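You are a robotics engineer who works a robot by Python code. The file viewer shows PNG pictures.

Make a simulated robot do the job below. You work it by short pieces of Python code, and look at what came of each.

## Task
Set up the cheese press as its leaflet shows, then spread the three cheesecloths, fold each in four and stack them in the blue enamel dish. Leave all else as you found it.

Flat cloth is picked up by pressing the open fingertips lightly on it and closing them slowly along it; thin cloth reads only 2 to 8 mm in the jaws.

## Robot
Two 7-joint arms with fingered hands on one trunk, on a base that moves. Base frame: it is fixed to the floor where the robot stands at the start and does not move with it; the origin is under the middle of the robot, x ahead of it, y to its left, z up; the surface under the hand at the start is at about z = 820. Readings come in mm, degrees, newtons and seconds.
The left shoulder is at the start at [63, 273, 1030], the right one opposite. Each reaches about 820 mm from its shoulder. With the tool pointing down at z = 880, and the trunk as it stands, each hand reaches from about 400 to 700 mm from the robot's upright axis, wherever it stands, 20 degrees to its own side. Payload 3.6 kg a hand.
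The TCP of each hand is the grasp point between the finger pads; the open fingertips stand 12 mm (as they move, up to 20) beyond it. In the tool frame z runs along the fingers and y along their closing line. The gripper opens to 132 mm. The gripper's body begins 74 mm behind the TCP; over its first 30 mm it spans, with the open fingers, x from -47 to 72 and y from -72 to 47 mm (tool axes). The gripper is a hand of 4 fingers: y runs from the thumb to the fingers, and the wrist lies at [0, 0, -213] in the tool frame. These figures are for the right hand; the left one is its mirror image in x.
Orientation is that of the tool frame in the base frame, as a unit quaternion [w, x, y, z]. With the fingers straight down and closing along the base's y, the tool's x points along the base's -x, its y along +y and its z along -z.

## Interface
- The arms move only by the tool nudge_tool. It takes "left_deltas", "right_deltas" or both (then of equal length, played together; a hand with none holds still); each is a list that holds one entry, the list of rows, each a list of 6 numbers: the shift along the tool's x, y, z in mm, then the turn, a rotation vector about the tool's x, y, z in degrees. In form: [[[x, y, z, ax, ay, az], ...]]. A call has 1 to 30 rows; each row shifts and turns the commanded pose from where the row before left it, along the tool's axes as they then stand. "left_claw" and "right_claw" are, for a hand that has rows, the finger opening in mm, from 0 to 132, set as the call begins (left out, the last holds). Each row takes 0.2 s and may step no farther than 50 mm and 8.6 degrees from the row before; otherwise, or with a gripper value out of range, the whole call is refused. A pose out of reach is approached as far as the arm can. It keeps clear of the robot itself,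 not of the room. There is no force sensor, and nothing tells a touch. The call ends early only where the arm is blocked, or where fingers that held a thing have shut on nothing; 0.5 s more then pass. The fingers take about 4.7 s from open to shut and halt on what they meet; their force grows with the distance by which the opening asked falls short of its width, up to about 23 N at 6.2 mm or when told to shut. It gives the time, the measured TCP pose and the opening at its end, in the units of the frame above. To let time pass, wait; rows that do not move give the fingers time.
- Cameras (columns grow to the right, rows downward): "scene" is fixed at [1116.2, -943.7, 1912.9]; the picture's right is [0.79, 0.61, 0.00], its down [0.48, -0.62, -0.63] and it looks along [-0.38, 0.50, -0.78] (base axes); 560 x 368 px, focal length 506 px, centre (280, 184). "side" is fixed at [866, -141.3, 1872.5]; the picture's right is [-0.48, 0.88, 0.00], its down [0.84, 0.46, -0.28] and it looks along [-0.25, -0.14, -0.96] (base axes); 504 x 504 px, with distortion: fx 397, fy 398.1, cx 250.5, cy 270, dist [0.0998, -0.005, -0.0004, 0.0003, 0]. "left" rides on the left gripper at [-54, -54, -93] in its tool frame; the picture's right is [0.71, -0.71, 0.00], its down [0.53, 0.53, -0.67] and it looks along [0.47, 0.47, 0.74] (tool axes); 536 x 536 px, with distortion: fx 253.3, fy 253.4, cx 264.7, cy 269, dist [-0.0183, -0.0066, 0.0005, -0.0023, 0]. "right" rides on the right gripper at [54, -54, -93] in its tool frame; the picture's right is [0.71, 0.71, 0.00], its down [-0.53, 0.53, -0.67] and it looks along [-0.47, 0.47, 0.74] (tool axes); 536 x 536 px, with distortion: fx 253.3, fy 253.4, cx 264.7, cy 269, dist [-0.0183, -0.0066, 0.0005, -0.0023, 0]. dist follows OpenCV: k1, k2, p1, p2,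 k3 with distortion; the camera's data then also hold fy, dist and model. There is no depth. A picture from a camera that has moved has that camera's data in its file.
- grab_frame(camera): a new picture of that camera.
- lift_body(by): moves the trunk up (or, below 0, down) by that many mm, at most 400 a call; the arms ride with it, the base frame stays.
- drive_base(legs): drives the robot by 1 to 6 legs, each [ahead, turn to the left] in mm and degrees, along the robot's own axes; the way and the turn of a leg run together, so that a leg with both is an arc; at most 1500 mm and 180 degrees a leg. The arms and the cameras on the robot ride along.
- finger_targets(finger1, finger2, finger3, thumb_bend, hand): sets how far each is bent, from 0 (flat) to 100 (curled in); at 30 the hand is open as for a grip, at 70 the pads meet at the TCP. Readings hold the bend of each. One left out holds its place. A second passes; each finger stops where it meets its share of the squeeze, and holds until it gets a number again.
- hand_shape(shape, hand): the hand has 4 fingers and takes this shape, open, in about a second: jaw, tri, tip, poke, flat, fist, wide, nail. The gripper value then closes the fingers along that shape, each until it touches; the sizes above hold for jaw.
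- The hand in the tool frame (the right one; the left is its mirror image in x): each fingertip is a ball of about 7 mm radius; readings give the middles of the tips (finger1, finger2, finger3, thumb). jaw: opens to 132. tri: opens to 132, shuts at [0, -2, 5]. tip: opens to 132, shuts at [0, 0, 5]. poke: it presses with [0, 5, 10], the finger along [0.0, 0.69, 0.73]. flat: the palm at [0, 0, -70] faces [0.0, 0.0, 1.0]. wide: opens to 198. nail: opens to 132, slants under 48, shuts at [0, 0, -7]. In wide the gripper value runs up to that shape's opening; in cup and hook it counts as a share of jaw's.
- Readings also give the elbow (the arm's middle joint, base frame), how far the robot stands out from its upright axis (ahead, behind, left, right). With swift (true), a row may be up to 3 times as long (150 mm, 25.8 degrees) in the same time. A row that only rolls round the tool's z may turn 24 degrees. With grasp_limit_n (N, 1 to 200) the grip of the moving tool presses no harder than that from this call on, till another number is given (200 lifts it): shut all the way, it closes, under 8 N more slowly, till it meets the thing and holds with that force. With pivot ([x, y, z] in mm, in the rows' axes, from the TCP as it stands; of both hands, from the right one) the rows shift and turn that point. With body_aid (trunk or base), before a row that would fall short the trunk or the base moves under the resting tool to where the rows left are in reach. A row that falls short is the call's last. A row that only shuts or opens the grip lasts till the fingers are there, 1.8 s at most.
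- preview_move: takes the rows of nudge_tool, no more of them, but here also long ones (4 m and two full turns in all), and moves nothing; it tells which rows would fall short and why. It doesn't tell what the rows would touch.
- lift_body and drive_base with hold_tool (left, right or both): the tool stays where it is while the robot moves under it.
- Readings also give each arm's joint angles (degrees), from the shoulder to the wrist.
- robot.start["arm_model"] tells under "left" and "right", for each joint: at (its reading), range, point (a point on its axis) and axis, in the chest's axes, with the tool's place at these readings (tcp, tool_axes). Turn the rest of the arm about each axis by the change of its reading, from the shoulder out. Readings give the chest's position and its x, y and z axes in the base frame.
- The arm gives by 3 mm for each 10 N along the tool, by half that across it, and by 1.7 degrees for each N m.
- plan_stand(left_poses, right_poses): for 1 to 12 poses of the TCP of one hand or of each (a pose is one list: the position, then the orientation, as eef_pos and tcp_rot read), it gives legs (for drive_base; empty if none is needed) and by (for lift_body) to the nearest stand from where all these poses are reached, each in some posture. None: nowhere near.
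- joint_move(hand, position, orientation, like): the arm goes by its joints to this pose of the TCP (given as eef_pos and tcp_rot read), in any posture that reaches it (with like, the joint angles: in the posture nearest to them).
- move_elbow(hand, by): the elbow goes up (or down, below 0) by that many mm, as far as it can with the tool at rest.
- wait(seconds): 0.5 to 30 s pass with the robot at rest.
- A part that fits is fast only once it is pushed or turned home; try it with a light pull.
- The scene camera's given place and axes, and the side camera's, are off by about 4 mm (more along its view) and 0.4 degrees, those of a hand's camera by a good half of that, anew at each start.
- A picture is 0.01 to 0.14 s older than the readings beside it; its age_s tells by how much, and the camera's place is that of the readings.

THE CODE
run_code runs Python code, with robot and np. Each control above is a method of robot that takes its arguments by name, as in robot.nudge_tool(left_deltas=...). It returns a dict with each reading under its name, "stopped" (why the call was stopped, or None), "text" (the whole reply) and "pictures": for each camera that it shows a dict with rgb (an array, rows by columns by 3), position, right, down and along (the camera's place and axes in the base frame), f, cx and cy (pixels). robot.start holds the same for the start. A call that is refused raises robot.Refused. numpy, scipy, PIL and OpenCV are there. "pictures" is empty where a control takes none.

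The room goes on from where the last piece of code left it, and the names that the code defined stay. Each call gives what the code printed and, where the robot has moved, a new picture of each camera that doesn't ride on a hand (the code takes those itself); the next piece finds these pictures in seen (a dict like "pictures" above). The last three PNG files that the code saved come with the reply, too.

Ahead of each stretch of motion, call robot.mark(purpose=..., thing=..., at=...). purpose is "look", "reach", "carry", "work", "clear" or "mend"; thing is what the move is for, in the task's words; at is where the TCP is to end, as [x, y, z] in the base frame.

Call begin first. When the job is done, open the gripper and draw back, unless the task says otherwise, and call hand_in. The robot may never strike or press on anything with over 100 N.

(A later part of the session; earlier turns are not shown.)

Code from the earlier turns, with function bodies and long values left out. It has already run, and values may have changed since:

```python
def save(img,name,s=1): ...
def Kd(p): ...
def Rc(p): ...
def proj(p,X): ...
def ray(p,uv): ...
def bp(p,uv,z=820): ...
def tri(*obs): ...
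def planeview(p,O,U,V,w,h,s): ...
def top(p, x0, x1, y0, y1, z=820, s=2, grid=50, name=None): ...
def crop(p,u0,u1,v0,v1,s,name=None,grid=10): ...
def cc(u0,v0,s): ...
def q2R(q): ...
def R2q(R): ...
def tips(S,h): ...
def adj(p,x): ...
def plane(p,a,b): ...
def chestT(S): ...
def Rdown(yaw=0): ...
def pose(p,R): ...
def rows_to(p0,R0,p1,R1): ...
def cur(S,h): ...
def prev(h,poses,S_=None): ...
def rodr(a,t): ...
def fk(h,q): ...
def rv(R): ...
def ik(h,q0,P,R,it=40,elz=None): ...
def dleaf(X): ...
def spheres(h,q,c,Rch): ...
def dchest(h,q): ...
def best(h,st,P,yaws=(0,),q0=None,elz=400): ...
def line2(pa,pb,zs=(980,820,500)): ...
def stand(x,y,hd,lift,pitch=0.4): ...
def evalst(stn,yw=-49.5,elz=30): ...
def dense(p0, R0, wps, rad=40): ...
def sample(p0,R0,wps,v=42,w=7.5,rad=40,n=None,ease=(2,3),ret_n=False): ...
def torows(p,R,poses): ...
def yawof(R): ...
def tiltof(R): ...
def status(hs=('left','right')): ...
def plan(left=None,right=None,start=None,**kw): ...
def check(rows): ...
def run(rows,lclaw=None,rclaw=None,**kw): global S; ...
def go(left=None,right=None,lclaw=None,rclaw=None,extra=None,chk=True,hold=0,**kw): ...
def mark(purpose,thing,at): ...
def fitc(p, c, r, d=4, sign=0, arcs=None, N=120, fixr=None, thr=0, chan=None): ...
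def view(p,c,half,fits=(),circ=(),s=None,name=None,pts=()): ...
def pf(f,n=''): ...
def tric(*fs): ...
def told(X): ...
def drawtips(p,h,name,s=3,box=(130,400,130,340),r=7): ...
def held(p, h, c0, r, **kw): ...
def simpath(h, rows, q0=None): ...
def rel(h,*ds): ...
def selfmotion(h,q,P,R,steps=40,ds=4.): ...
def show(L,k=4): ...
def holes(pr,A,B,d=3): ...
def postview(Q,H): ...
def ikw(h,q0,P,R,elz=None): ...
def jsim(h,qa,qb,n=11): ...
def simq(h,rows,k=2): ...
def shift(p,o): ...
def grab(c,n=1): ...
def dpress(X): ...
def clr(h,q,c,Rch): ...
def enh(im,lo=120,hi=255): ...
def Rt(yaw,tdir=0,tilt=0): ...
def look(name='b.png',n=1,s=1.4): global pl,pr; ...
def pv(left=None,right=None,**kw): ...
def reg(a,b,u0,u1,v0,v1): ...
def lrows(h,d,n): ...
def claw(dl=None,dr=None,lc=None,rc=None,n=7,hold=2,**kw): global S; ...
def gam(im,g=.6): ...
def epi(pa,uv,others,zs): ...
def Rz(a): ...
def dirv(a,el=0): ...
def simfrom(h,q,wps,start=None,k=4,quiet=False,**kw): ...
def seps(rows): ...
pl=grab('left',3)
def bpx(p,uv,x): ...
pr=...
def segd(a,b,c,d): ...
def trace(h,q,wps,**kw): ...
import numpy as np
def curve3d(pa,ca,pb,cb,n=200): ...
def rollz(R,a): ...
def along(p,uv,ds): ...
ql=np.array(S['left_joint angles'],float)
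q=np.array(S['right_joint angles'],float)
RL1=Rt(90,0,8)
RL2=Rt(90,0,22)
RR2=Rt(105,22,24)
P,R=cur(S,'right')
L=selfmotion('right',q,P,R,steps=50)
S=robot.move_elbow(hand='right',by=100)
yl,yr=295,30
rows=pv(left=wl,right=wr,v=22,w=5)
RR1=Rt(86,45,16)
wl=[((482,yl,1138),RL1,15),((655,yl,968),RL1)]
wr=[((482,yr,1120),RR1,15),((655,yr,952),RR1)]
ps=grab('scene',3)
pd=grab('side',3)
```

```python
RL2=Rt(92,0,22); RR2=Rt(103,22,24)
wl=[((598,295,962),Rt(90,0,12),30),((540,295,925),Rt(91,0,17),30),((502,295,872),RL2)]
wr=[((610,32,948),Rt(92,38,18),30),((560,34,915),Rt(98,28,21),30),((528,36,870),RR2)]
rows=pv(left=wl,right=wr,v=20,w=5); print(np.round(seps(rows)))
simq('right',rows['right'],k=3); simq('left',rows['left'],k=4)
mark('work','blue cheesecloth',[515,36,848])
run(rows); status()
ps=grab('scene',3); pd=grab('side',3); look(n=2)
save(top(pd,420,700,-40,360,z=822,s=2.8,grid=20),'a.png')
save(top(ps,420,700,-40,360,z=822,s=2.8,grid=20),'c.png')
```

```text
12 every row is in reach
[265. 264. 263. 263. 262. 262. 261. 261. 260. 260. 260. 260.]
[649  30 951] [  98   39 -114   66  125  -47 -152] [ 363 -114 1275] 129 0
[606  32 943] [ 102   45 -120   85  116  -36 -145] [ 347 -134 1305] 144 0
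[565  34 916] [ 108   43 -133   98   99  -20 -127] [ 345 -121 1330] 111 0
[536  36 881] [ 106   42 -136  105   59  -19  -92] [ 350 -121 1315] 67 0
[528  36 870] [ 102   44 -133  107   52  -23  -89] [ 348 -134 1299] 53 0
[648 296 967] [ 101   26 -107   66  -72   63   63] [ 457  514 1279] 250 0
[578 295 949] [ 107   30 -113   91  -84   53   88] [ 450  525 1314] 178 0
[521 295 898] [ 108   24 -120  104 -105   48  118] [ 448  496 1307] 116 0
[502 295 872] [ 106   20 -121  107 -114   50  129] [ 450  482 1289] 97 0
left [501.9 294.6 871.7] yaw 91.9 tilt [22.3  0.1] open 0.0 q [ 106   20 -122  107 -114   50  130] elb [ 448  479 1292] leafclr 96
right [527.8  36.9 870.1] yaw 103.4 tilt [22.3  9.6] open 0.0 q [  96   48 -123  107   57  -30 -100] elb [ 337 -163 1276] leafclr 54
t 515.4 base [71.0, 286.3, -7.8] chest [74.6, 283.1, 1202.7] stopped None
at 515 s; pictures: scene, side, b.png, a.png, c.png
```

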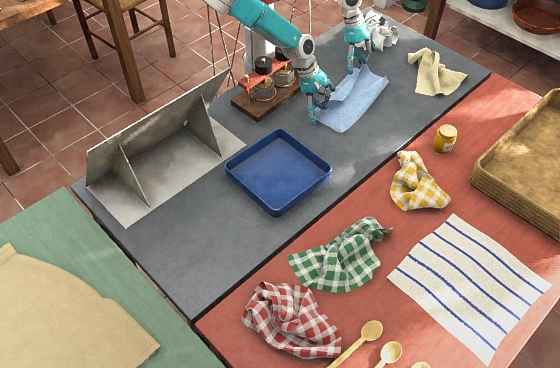

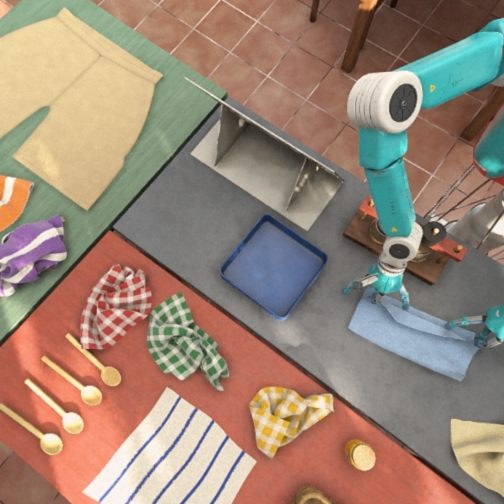

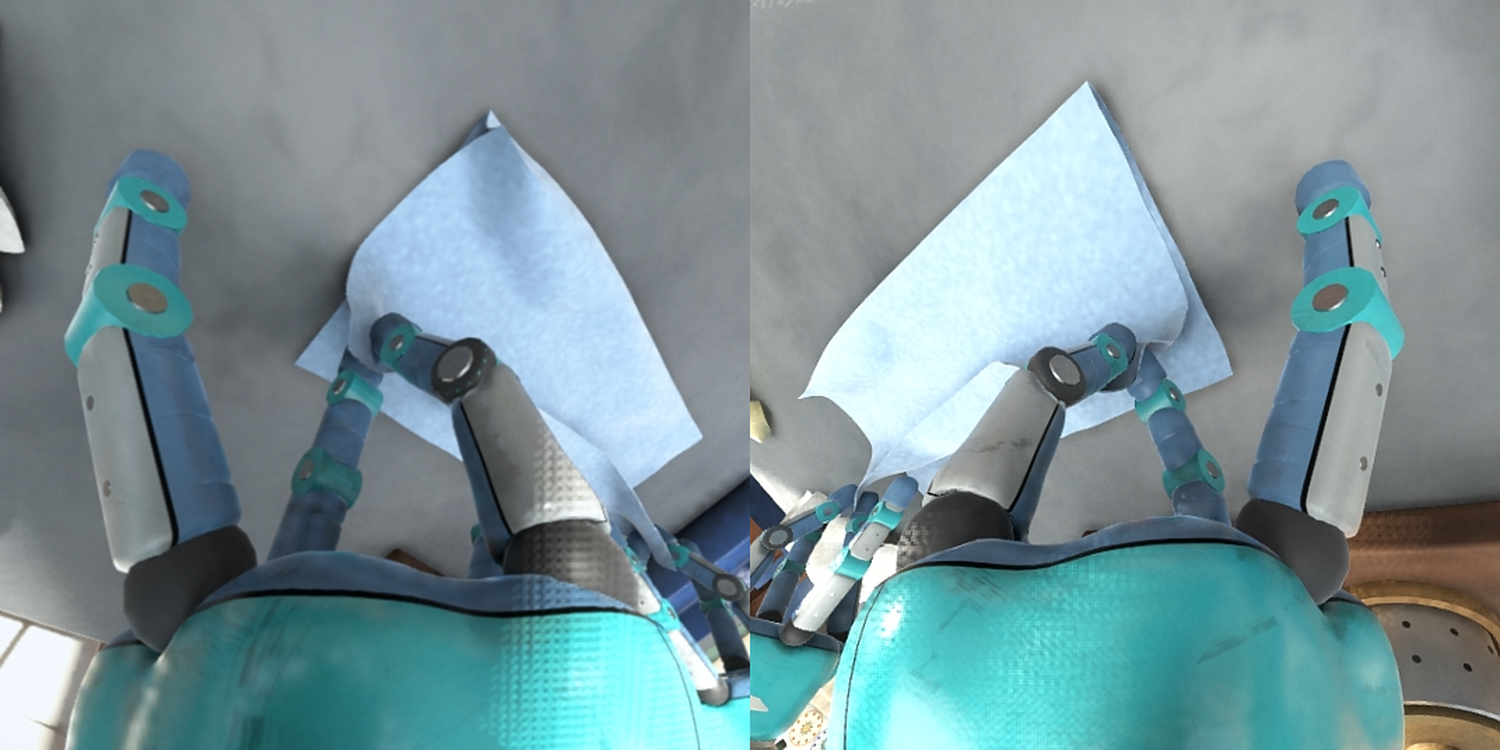

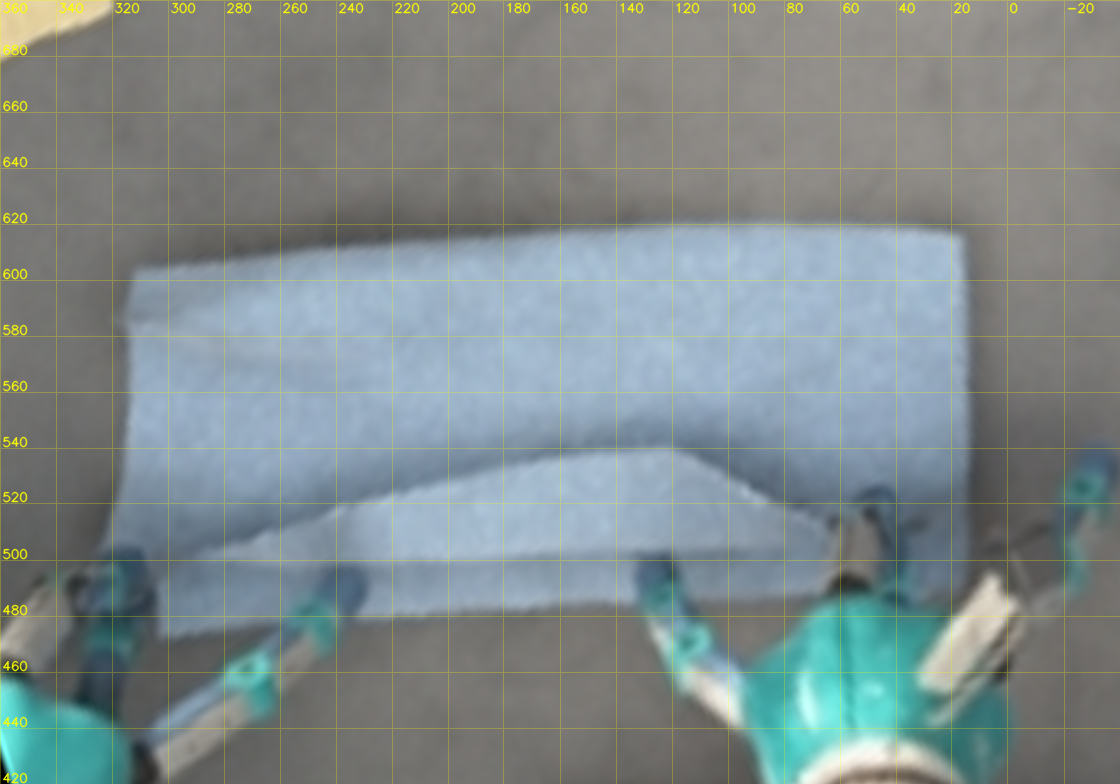

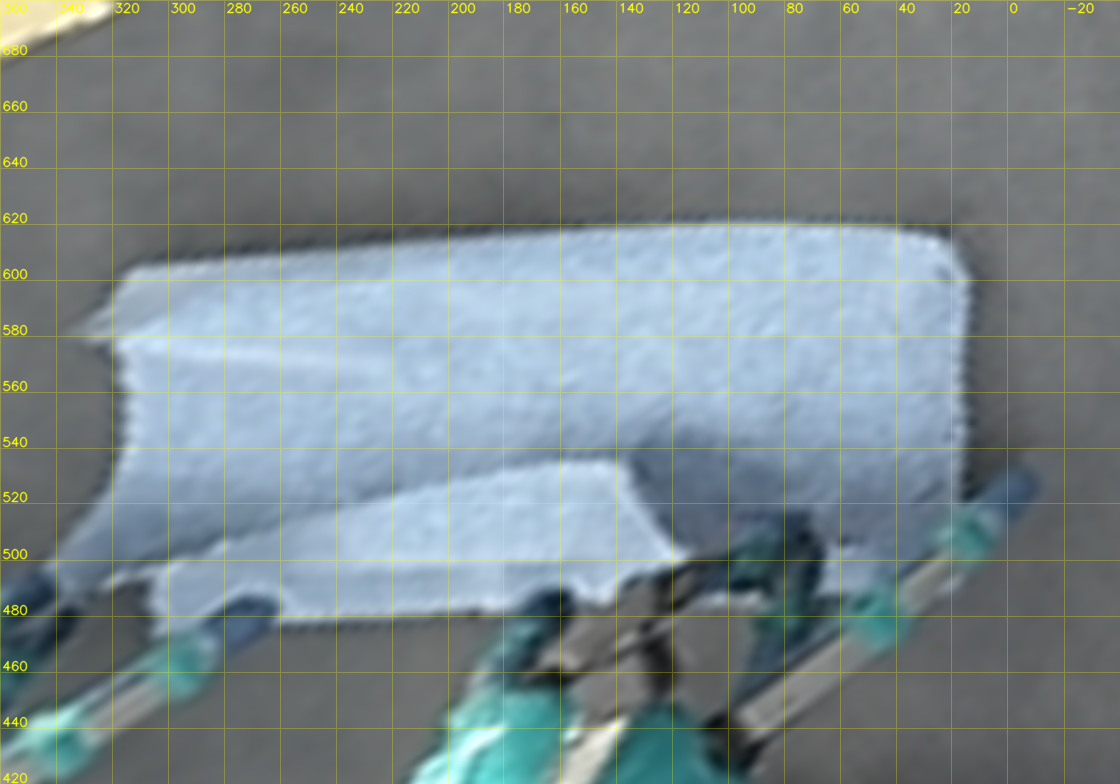

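```python
wl=[((494,299,872),Rt(92,0,26))]
wr=[((518,31.5,870),Rt(108,18,28))]
go(left=wl,right=wr,v=8,w=4)
ps=grab('scene',3); pd=grab('side',3); look(n=2)
save(top(pd,420,700,-40,360,z=822,s=2.8,grid=20),'a.png')
save(top(ps,420,700,-40,360,z=822,s=2.8,grid=20),'c.png')
```

```text
left [495.  298.6 872. ] yaw 91.9 tilt [25.7 -0. ] open 0.0 q [ 107   19 -123  110 -120   53  137] elb [ 447  473 1293] leafclr 93
right [517.7  31.3 869.9] yaw 108.4 tilt [26.8  9.2] open 0.0 q [  93   52 -120  112   42  -35  -96] elb [ 327 -181 1265] leafclr 35
t 516.6 base [71.0, 286.3, -7.8] chest [74.5, 283.0, 1203.8] stopped None
at 517 s; pictures: scene, side, b.png, a.png, c.png
```

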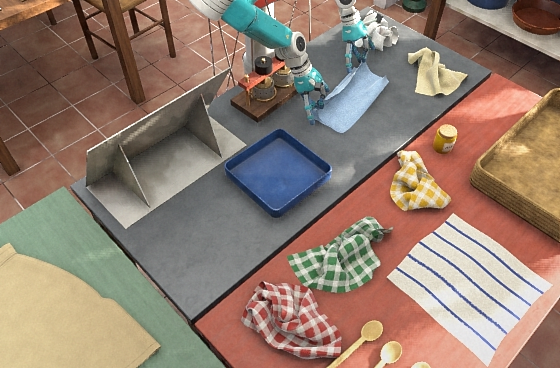

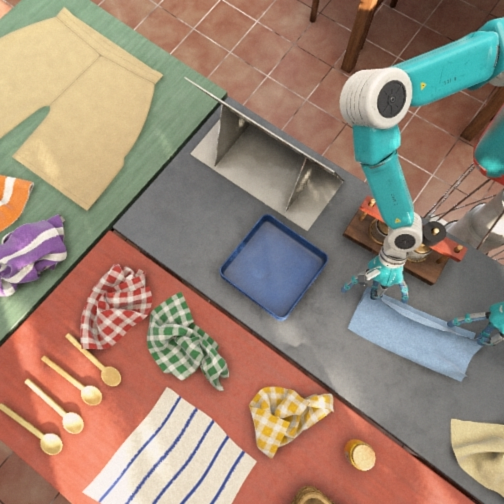

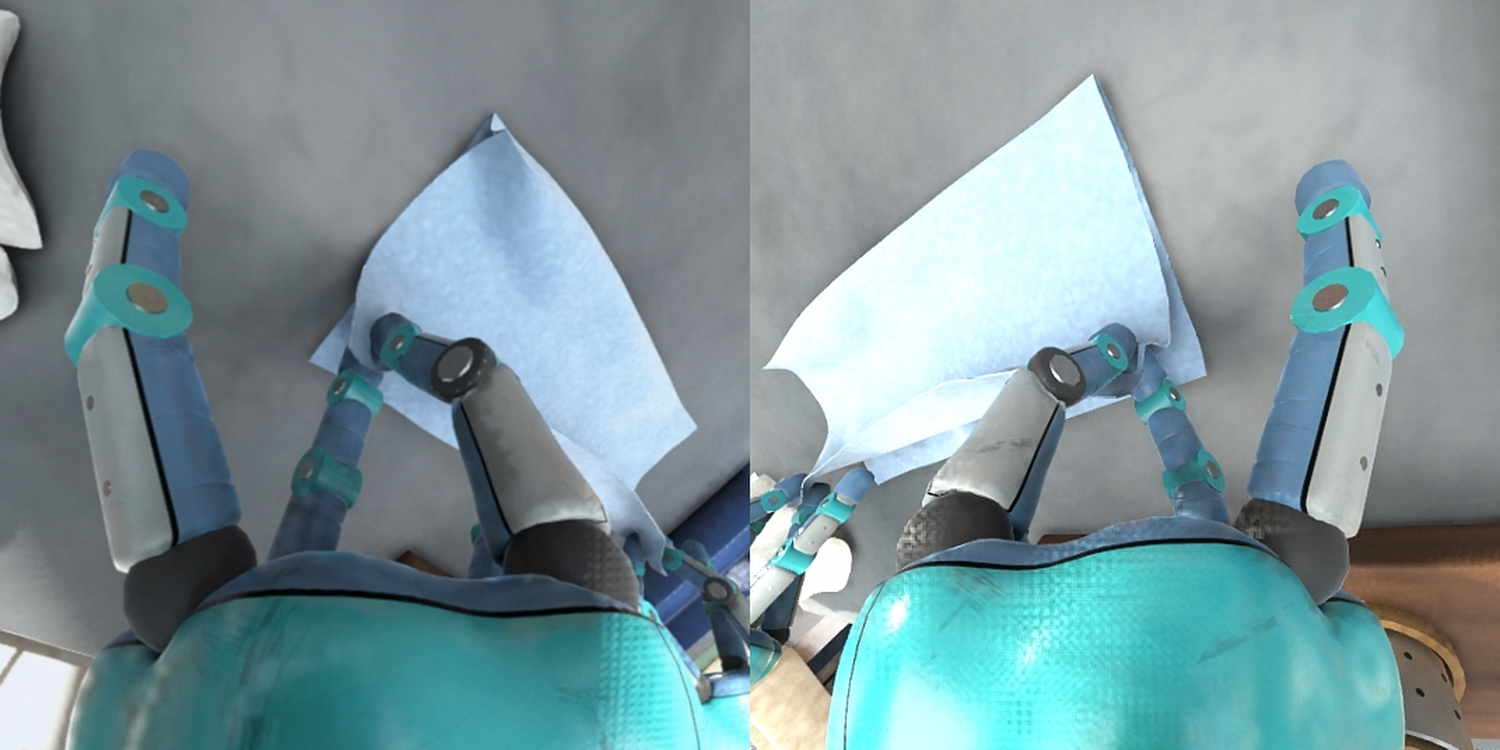

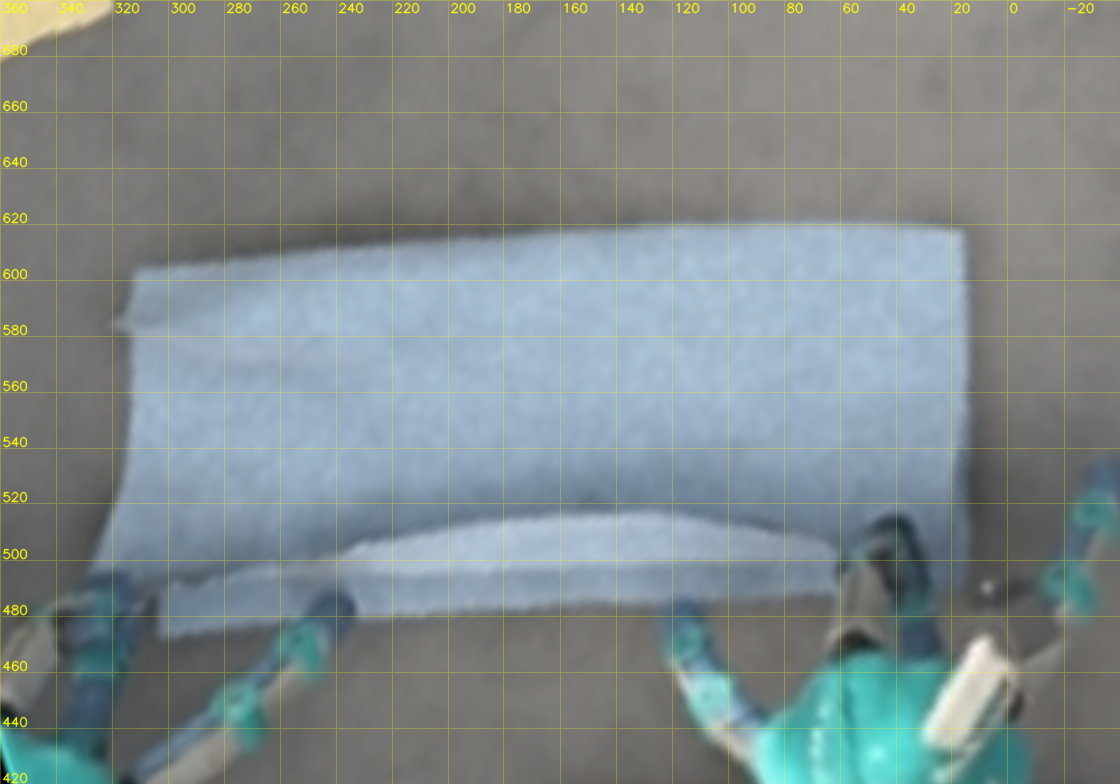

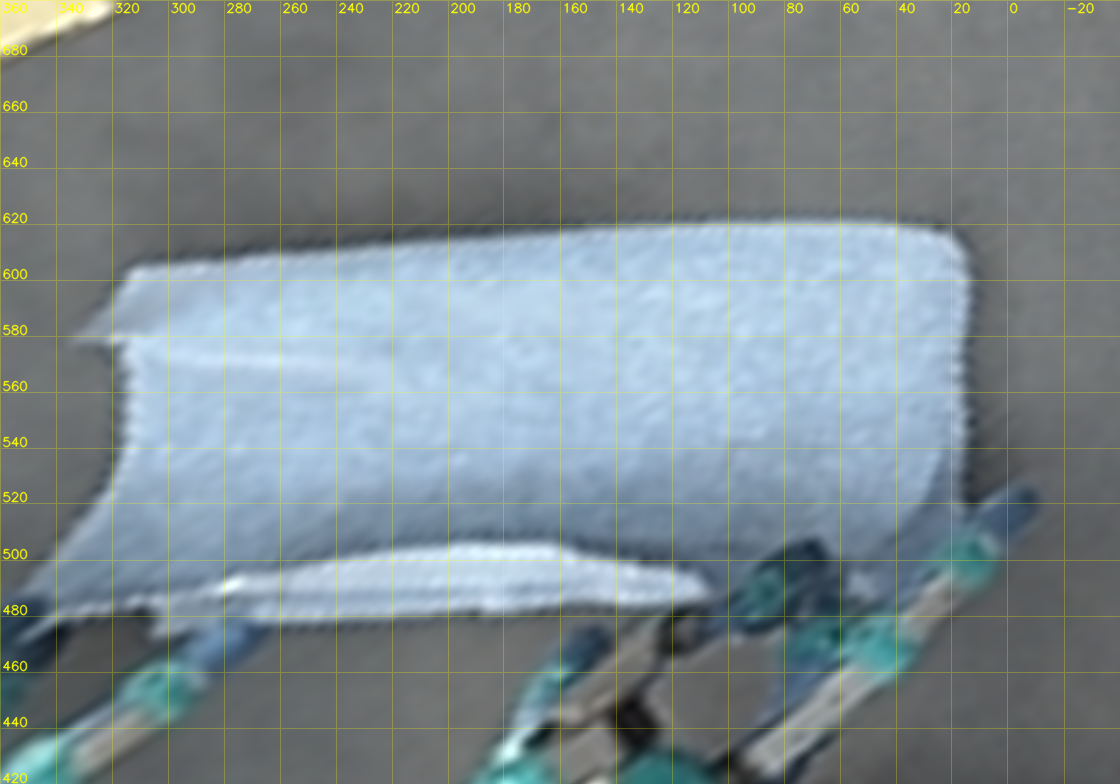

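```python
mark('mend','blue cheesecloth',[518,31,865])
wl=[((560,299,922),Rt(91,0,20),30),((620,299,945),Rt(90,0,14),25),((662,299,932),Rt(90,0,12))]
wr=[((575,31,912),Rt(100,22,22),30),((632,31,930),Rt(94,28,18),25),((674,31,917),Rt(90,30,17))]
rows=pv(left=wl,right=wr,v=26,w=5); print(np.round(seps(rows)))
run(rows); status()
ps=grab('scene',1); pd=grab('side',1); look(n=1)
save(top(pd,420,720,-40,360,z=822,s=2.6,grid=20),'a.png')
save(top(ps,420,720,-40,360,z=822,s=2.6,grid=20),'c.png')
```

```text
10 every row is in reach
[268. 268. 268. 268. 268. 268. 268. 268. 268. 268.]
left [660.7 299.1 931.9] yaw 90.2 tilt [12.1 -0.1] open 0.0 q [ 100   24 -112   66  -74   55   65] elb [ 458  508 1269] leafclr 248
right [674.3  30.  917. ] yaw 90.9 tilt [15.1  8.6] open 0.0 q [  91   34 -108   59  115  -47 -152] elb [ 372 -100 1237] leafclr 99
t 519.1 base [71.0, 286.3, -7.8] chest [74.9, 283.1, 1203.0] stopped None
at 519 s; pictures: scene, side, b.png, a.png, c.png
```

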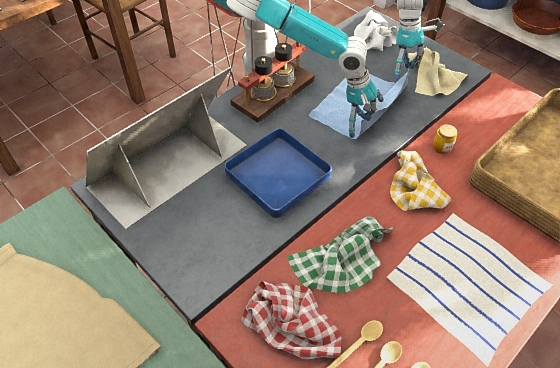

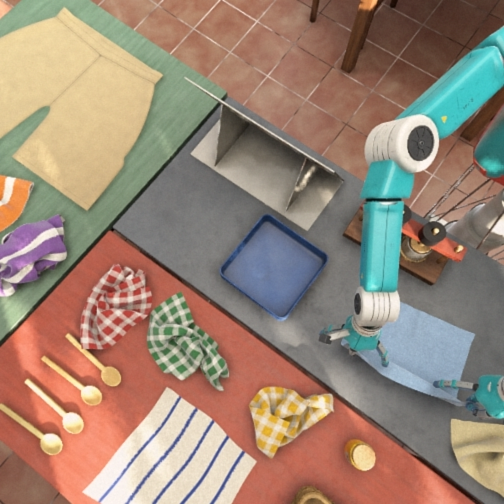

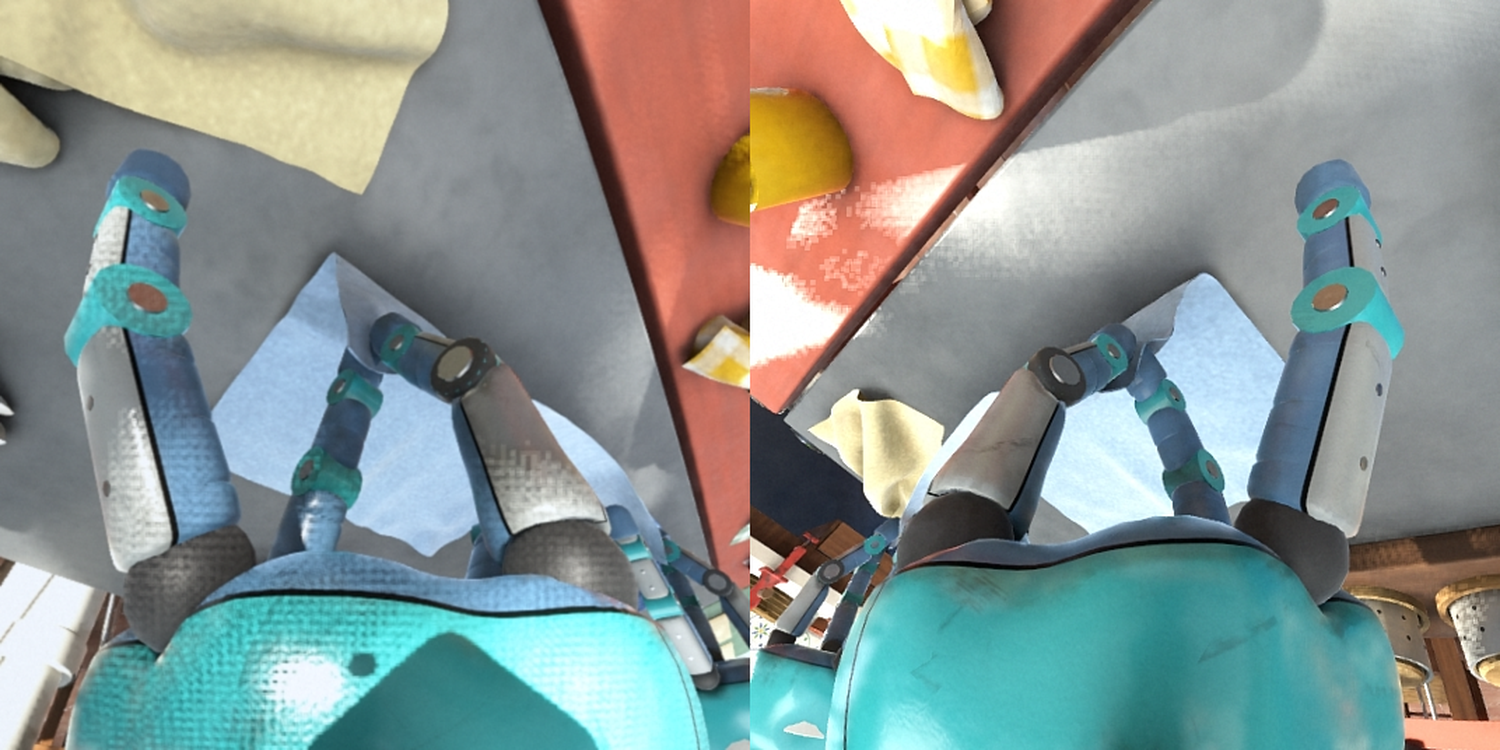

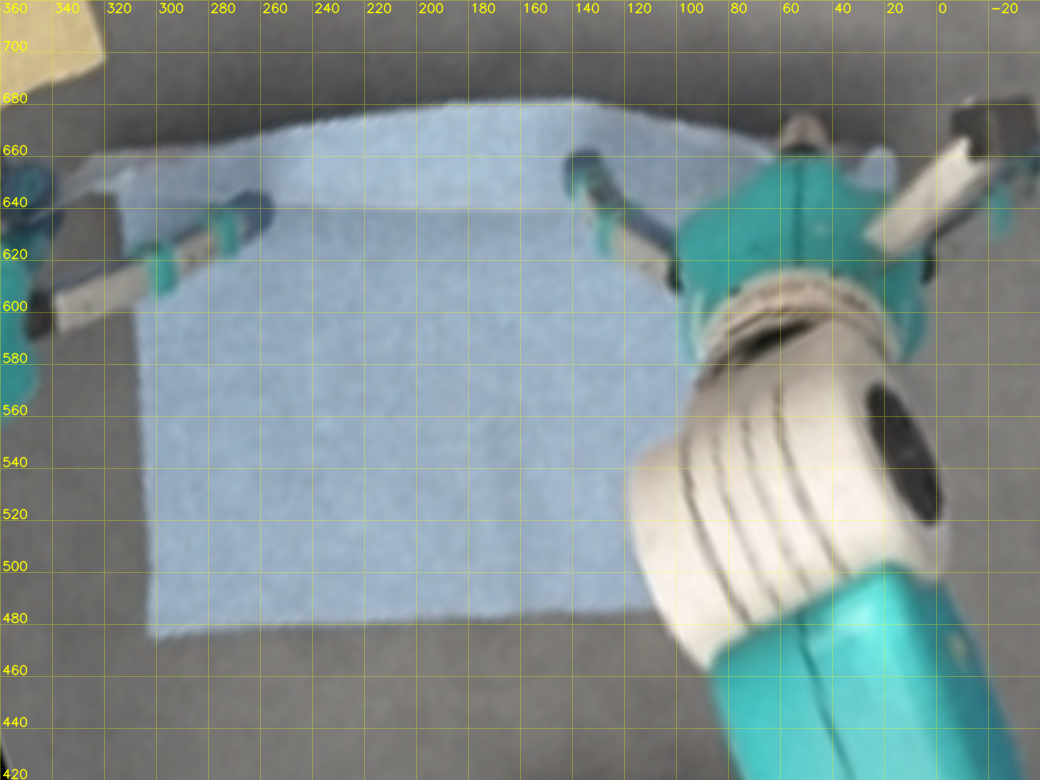

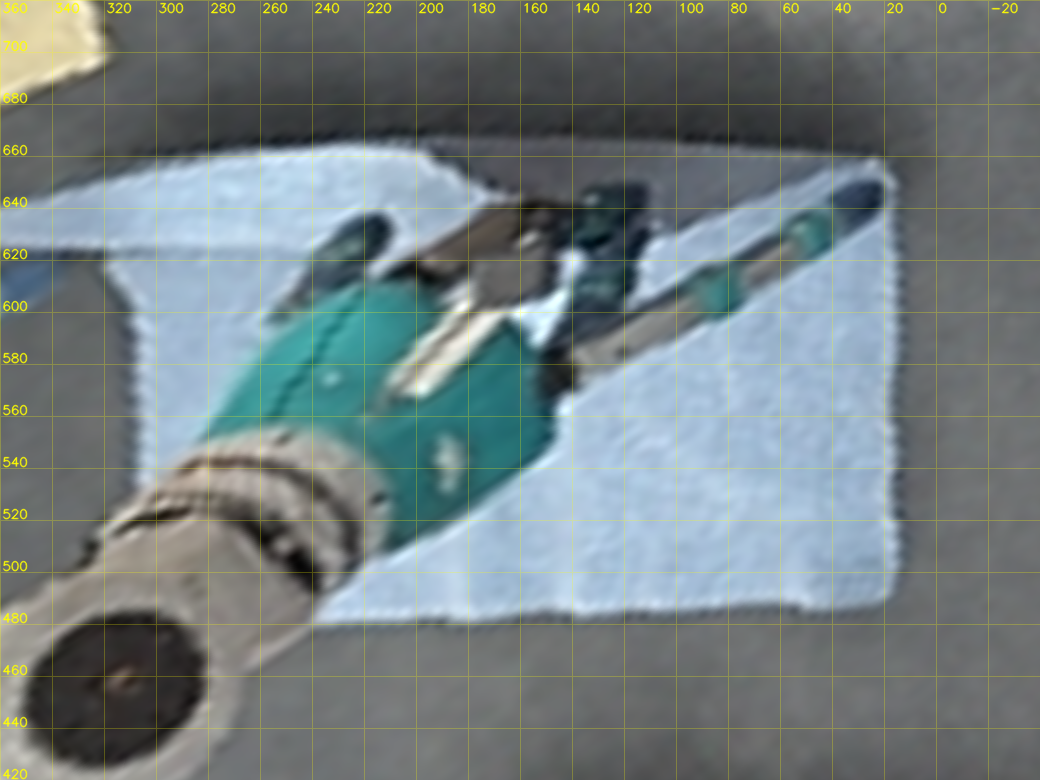

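```python
mark('work','blue cheesecloth',[516,29,866])
wl=[((610,299.5,922),Rt(91,0,17),30),((545,299.5,898),Rt(92,0,23),30),((497,299.5,868),Rt(92,0,27))]
wr=[((622,29.5,910),Rt(98,24,21),30),((562,29.5,892),Rt(105,20,25),30),((518,29.5,866),Rt(108,18,27))]
rows=pv(left=wl,right=wr,v=22,w=5); print(np.round(seps(rows)))
simq('right',rows['right'],k=4)
run(rows); status()
ps=grab('scene',3); pd=grab('side',3); look(n=2)
save(top(pd,420,700,-40,360,z=822,s=2.8,grid=20),'a.png')
save(top(ps,420,700,-40,360,z=822,s=2.8,grid=20),'c.png')
```

```text
11 every row is in reach
[269. 270. 270. 270. 270. 270. 270. 270. 270. 270. 270.]
[667  30 916] [  92   36 -109   62  114  -45 -151] [ 370 -106 1241] 100 0
[598  30 903] [ 100   44 -123   91   91  -27 -130] [ 350 -135 1290] 120 0
[532  30 874] [  97   49 -124  108   49  -30  -98] [ 336 -164 1279] 49 0
[518  30 866] [  94   50 -123  111   43  -33  -95] [ 332 -173 1268] 33 0
left [498.3 299.9 868.2] yaw 91.3 tilt [26.9 -0.6] open 0.0 q [ 108   17 -125  110 -122   51  140] elb [ 443  464 1295] leafclr 95
right [517.9  29.7 866.9] yaw 108.1 tilt [25.4  9. ] open 0.0 q [  92   52 -119  111   46  -35  -99] elb [ 326 -182 1261] leafclr 36
t 522.8 base [71.0, 286.3, -7.8] chest [74.5, 283.0, 1203.3] stopped None
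at 523 s; pictures: scene, side, b.png, a.png, c.png
```

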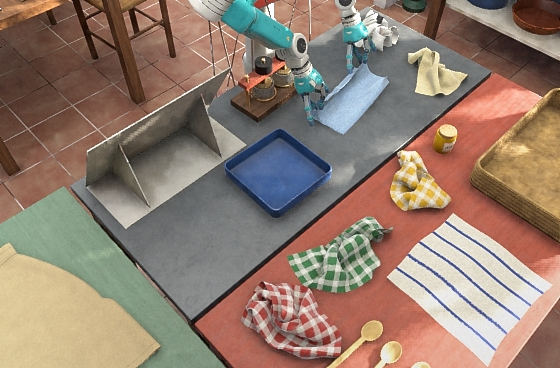

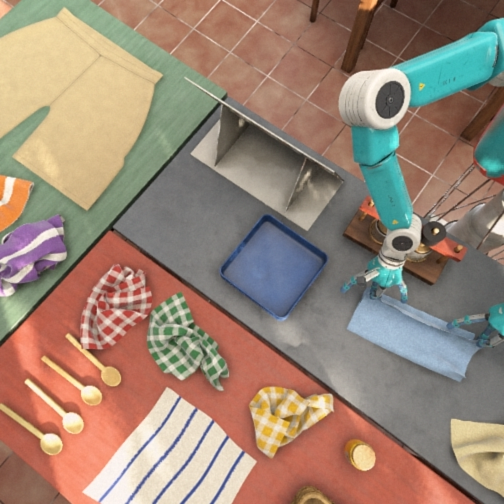

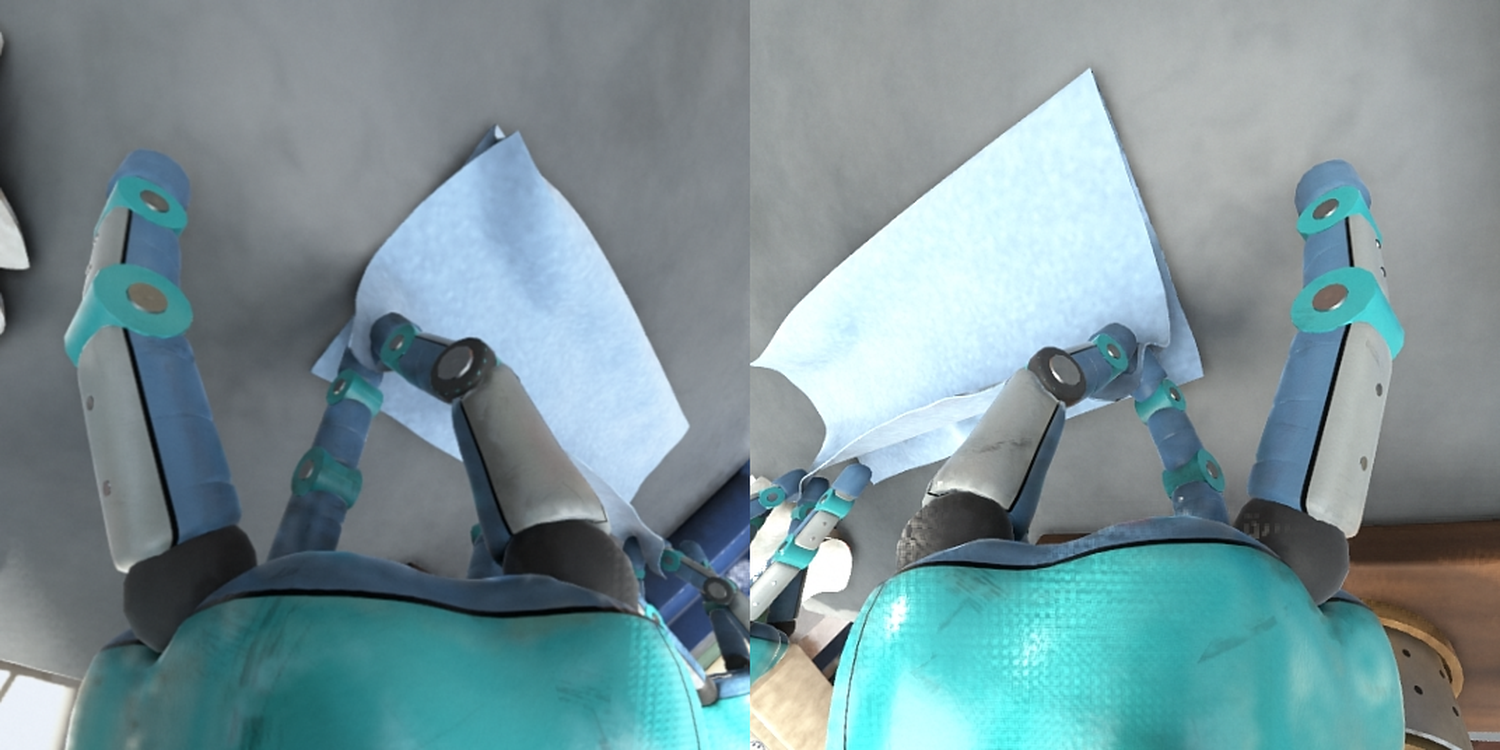

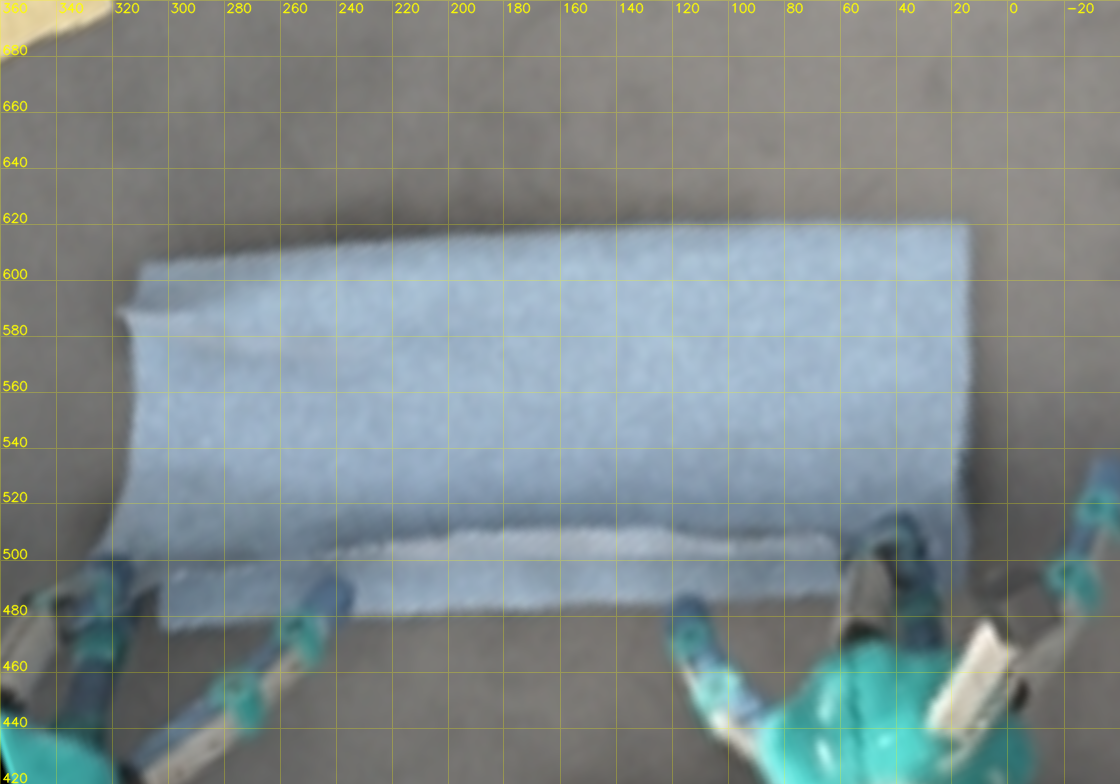

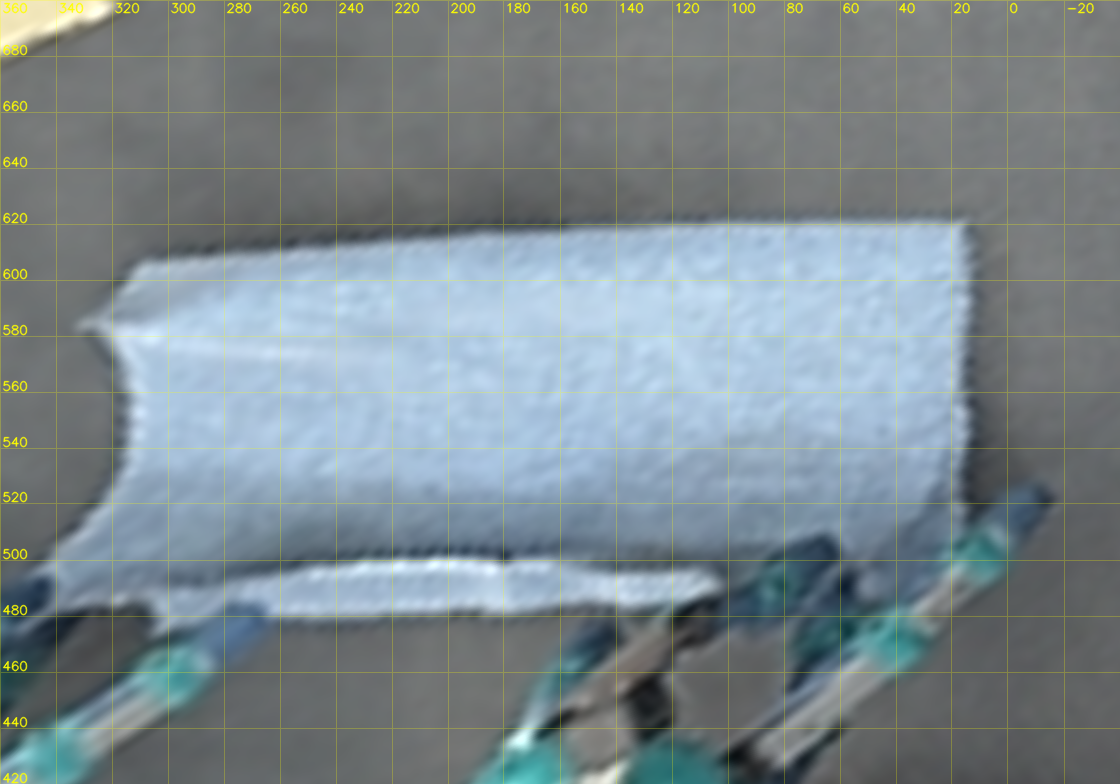

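```python
mark('work','blue cheesecloth',[513,30,851])
go(left=[((490,299,849),Rt(92,0,24))],right=[((513,30,851),Rt(108,18,23))],v=10,w=4)
mark('clear','blue cheesecloth',[520,40,930])
claw([0,0,0],[0,0,0],30,40,n=1,hold=0)
status()
look(n=1)
```

```text
left [489.8 299.7 849.3] yaw 91.8 tilt [24.3  0.3] open 0.0 q [ 106   16 -125  108 -120   50  139] elb [ 446  462 1280] leafclr 86
right [512.9  30.3 850.9] yaw 108.0 tilt [22.5  7.4] open 0.0 q [  92   49 -121  109   50  -34 -102] elb [ 335 -171 1257] leafclr 30
t 524.3 base [71.0, 286.3, -7.8] chest [74.5, 283.1, 1203.3] stopped None
left [489.9 299.8 849.4] yaw 91.9 tilt [24.4  0.4] open 31.0 q [ 106   16 -125  108 -120   50  139] elb [ 446  462 1280] leafclr 85
right [513.3  29.3 850.8] yaw 108.0 tilt [22.5  7.4] open 40.6 q [  92   49 -121  109   50  -34 -102] elb [ 334 -171 1257] leafclr 30
t 525.6 base [71.0, 286.3, -7.8] chest [74.5, 283.0, 1203.3] stopped None
left [489.9 299.8 849.4] yaw 91.9 tilt [24.4  0.4] open 31.0 q [ 106   16 -125  108 -120   50  139] elb [ 446  462 1280] leafclr 85
right [513.3  29.3 850.8] yaw 108.0 tilt [22.5  7.4] open 40.6 q [  92   49 -121  109   50  -34 -102] elb [ 334 -171 1257] leafclr 30
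t 525.6 base [71.0, 286.3, -7.8] chest [74.5, 283.0, 1203.3] stopped None
at 526 s; pictures: scene, side, b.png
```

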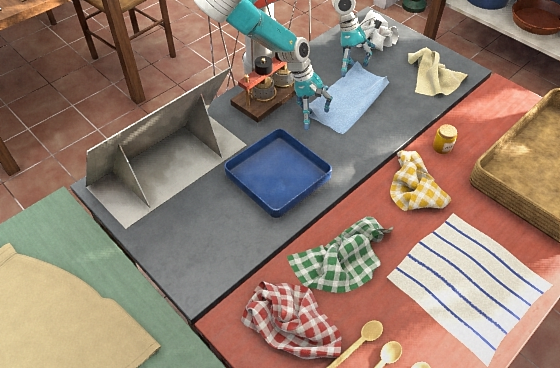

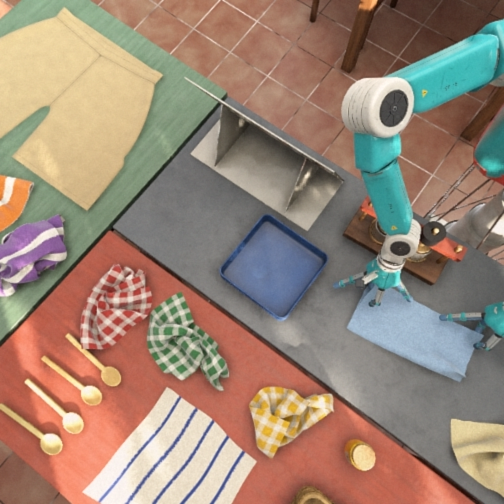

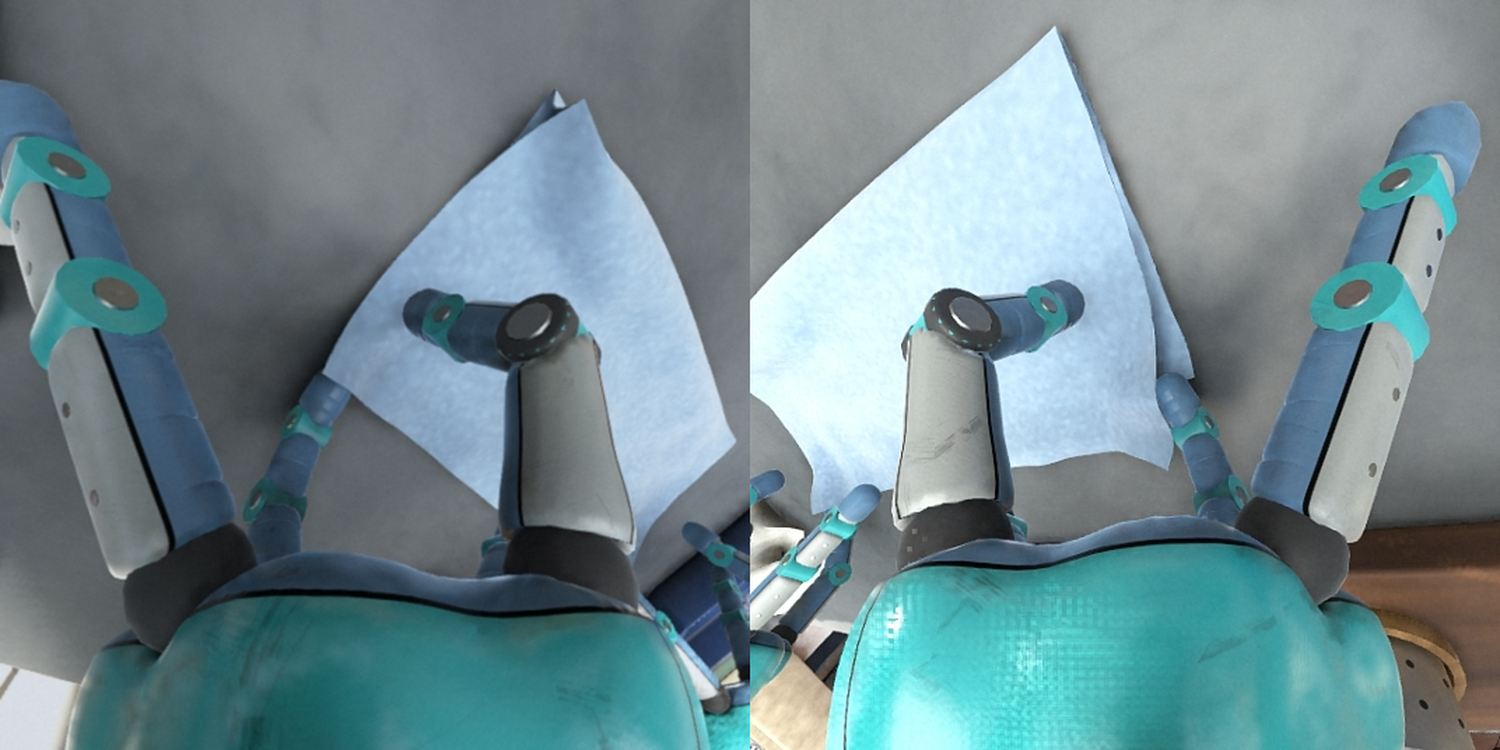

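```python
mark('reach','blue cheesecloth',[545,163,835])
wl=[((480,308,900),Rt(92,0,20),25),((490,400,990),Rt(40,0,5))]
wr=[((508,20,905),Rt(104,15,18),25),((545,110,950),Rt(50,0,8),30),((545,160,925),Rdown(2))]
rows=pv(left=wl,right=wr,v=26,w=8); print(np.round(seps(rows)))
simq('right',rows['right'],k=3); simq('left',rows['left'],k=5)
run(rows,42,54); status()
ps=grab('scene',3); pd=grab('side',3); look(n=2)
save(top(pd,420,700,-40,360,z=823,s=2.8,grid=20),'a.png')
save(top(ps,420,700,-40,360,z=823,s=2.8,grid=20),'c.png')
```

```text
18 every row is in reach
[273. 279. 280. 278. 273. 266. 261. 257. 253. 251. 249. 248. 248. 249.
 251. 253. 254. 255.]
[512  28 860] [  94   49 -122  109   54  -34 -103] [ 335 -169 1267] 39 0
[514  34 911] [ 104   48 -124  110   76  -36 -107] [ 334 -150 1315] 64 0
[528  69 930] [ 105   42 -118  103   90  -44  -92] [ 350 -119 1318] 90 0
[541 104 943] [ 106   36 -114   94  101  -50  -77] [ 363  -87 1315] 114 0
[545 131 939] [ 105   30 -114   87  109  -54  -59] [ 374  -56 1305] 123 0
[545 153 928] [ 104   25 -114   80  115  -56  -42] [ 381  -32 1293] 107 0
[545 160 925] [ 104   24 -114   78  117  -56  -37] [ 382  -26 1288] 102 0
[489 301 855] [ 106   17 -125  108 -119   50  138] [ 446  464 1284] 89 0
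[481 320 911] [ 114   26 -124  116 -108   45  123] [ 437  498 1341] 119 0
[485 357 947] [ 120   35 -128  119  -94   37   84] [ 423  542 1382] 168 0
[489 394 984] [ 121   46 -126  119  -77   43   42] [ 411  597 1396] 217 0
[490 400 990] [ 121   47 -126  118  -75   45   35] [ 409  606 1396] 225 0
left [490.4 400.2 990.1] yaw 40.1 tilt [ 5. -0.] open 42.7 q [ 121   48 -124  119  -76   46   36] elb [ 409  610 1394] leafclr 226
right [545.  160.8 925.1] yaw 1.9 tilt [-0.1  0.3] open 53.9 q [ 104   24 -114   79  117  -56  -37] elb [ 382  -27 1289] leafclr 102
t 529.8 base [71.0, 286.3, -7.8] chest [74.5, 283.0, 1202.8] stopped None
at 530 s; pictures: scene, side, b.png, a.png, c.png
```

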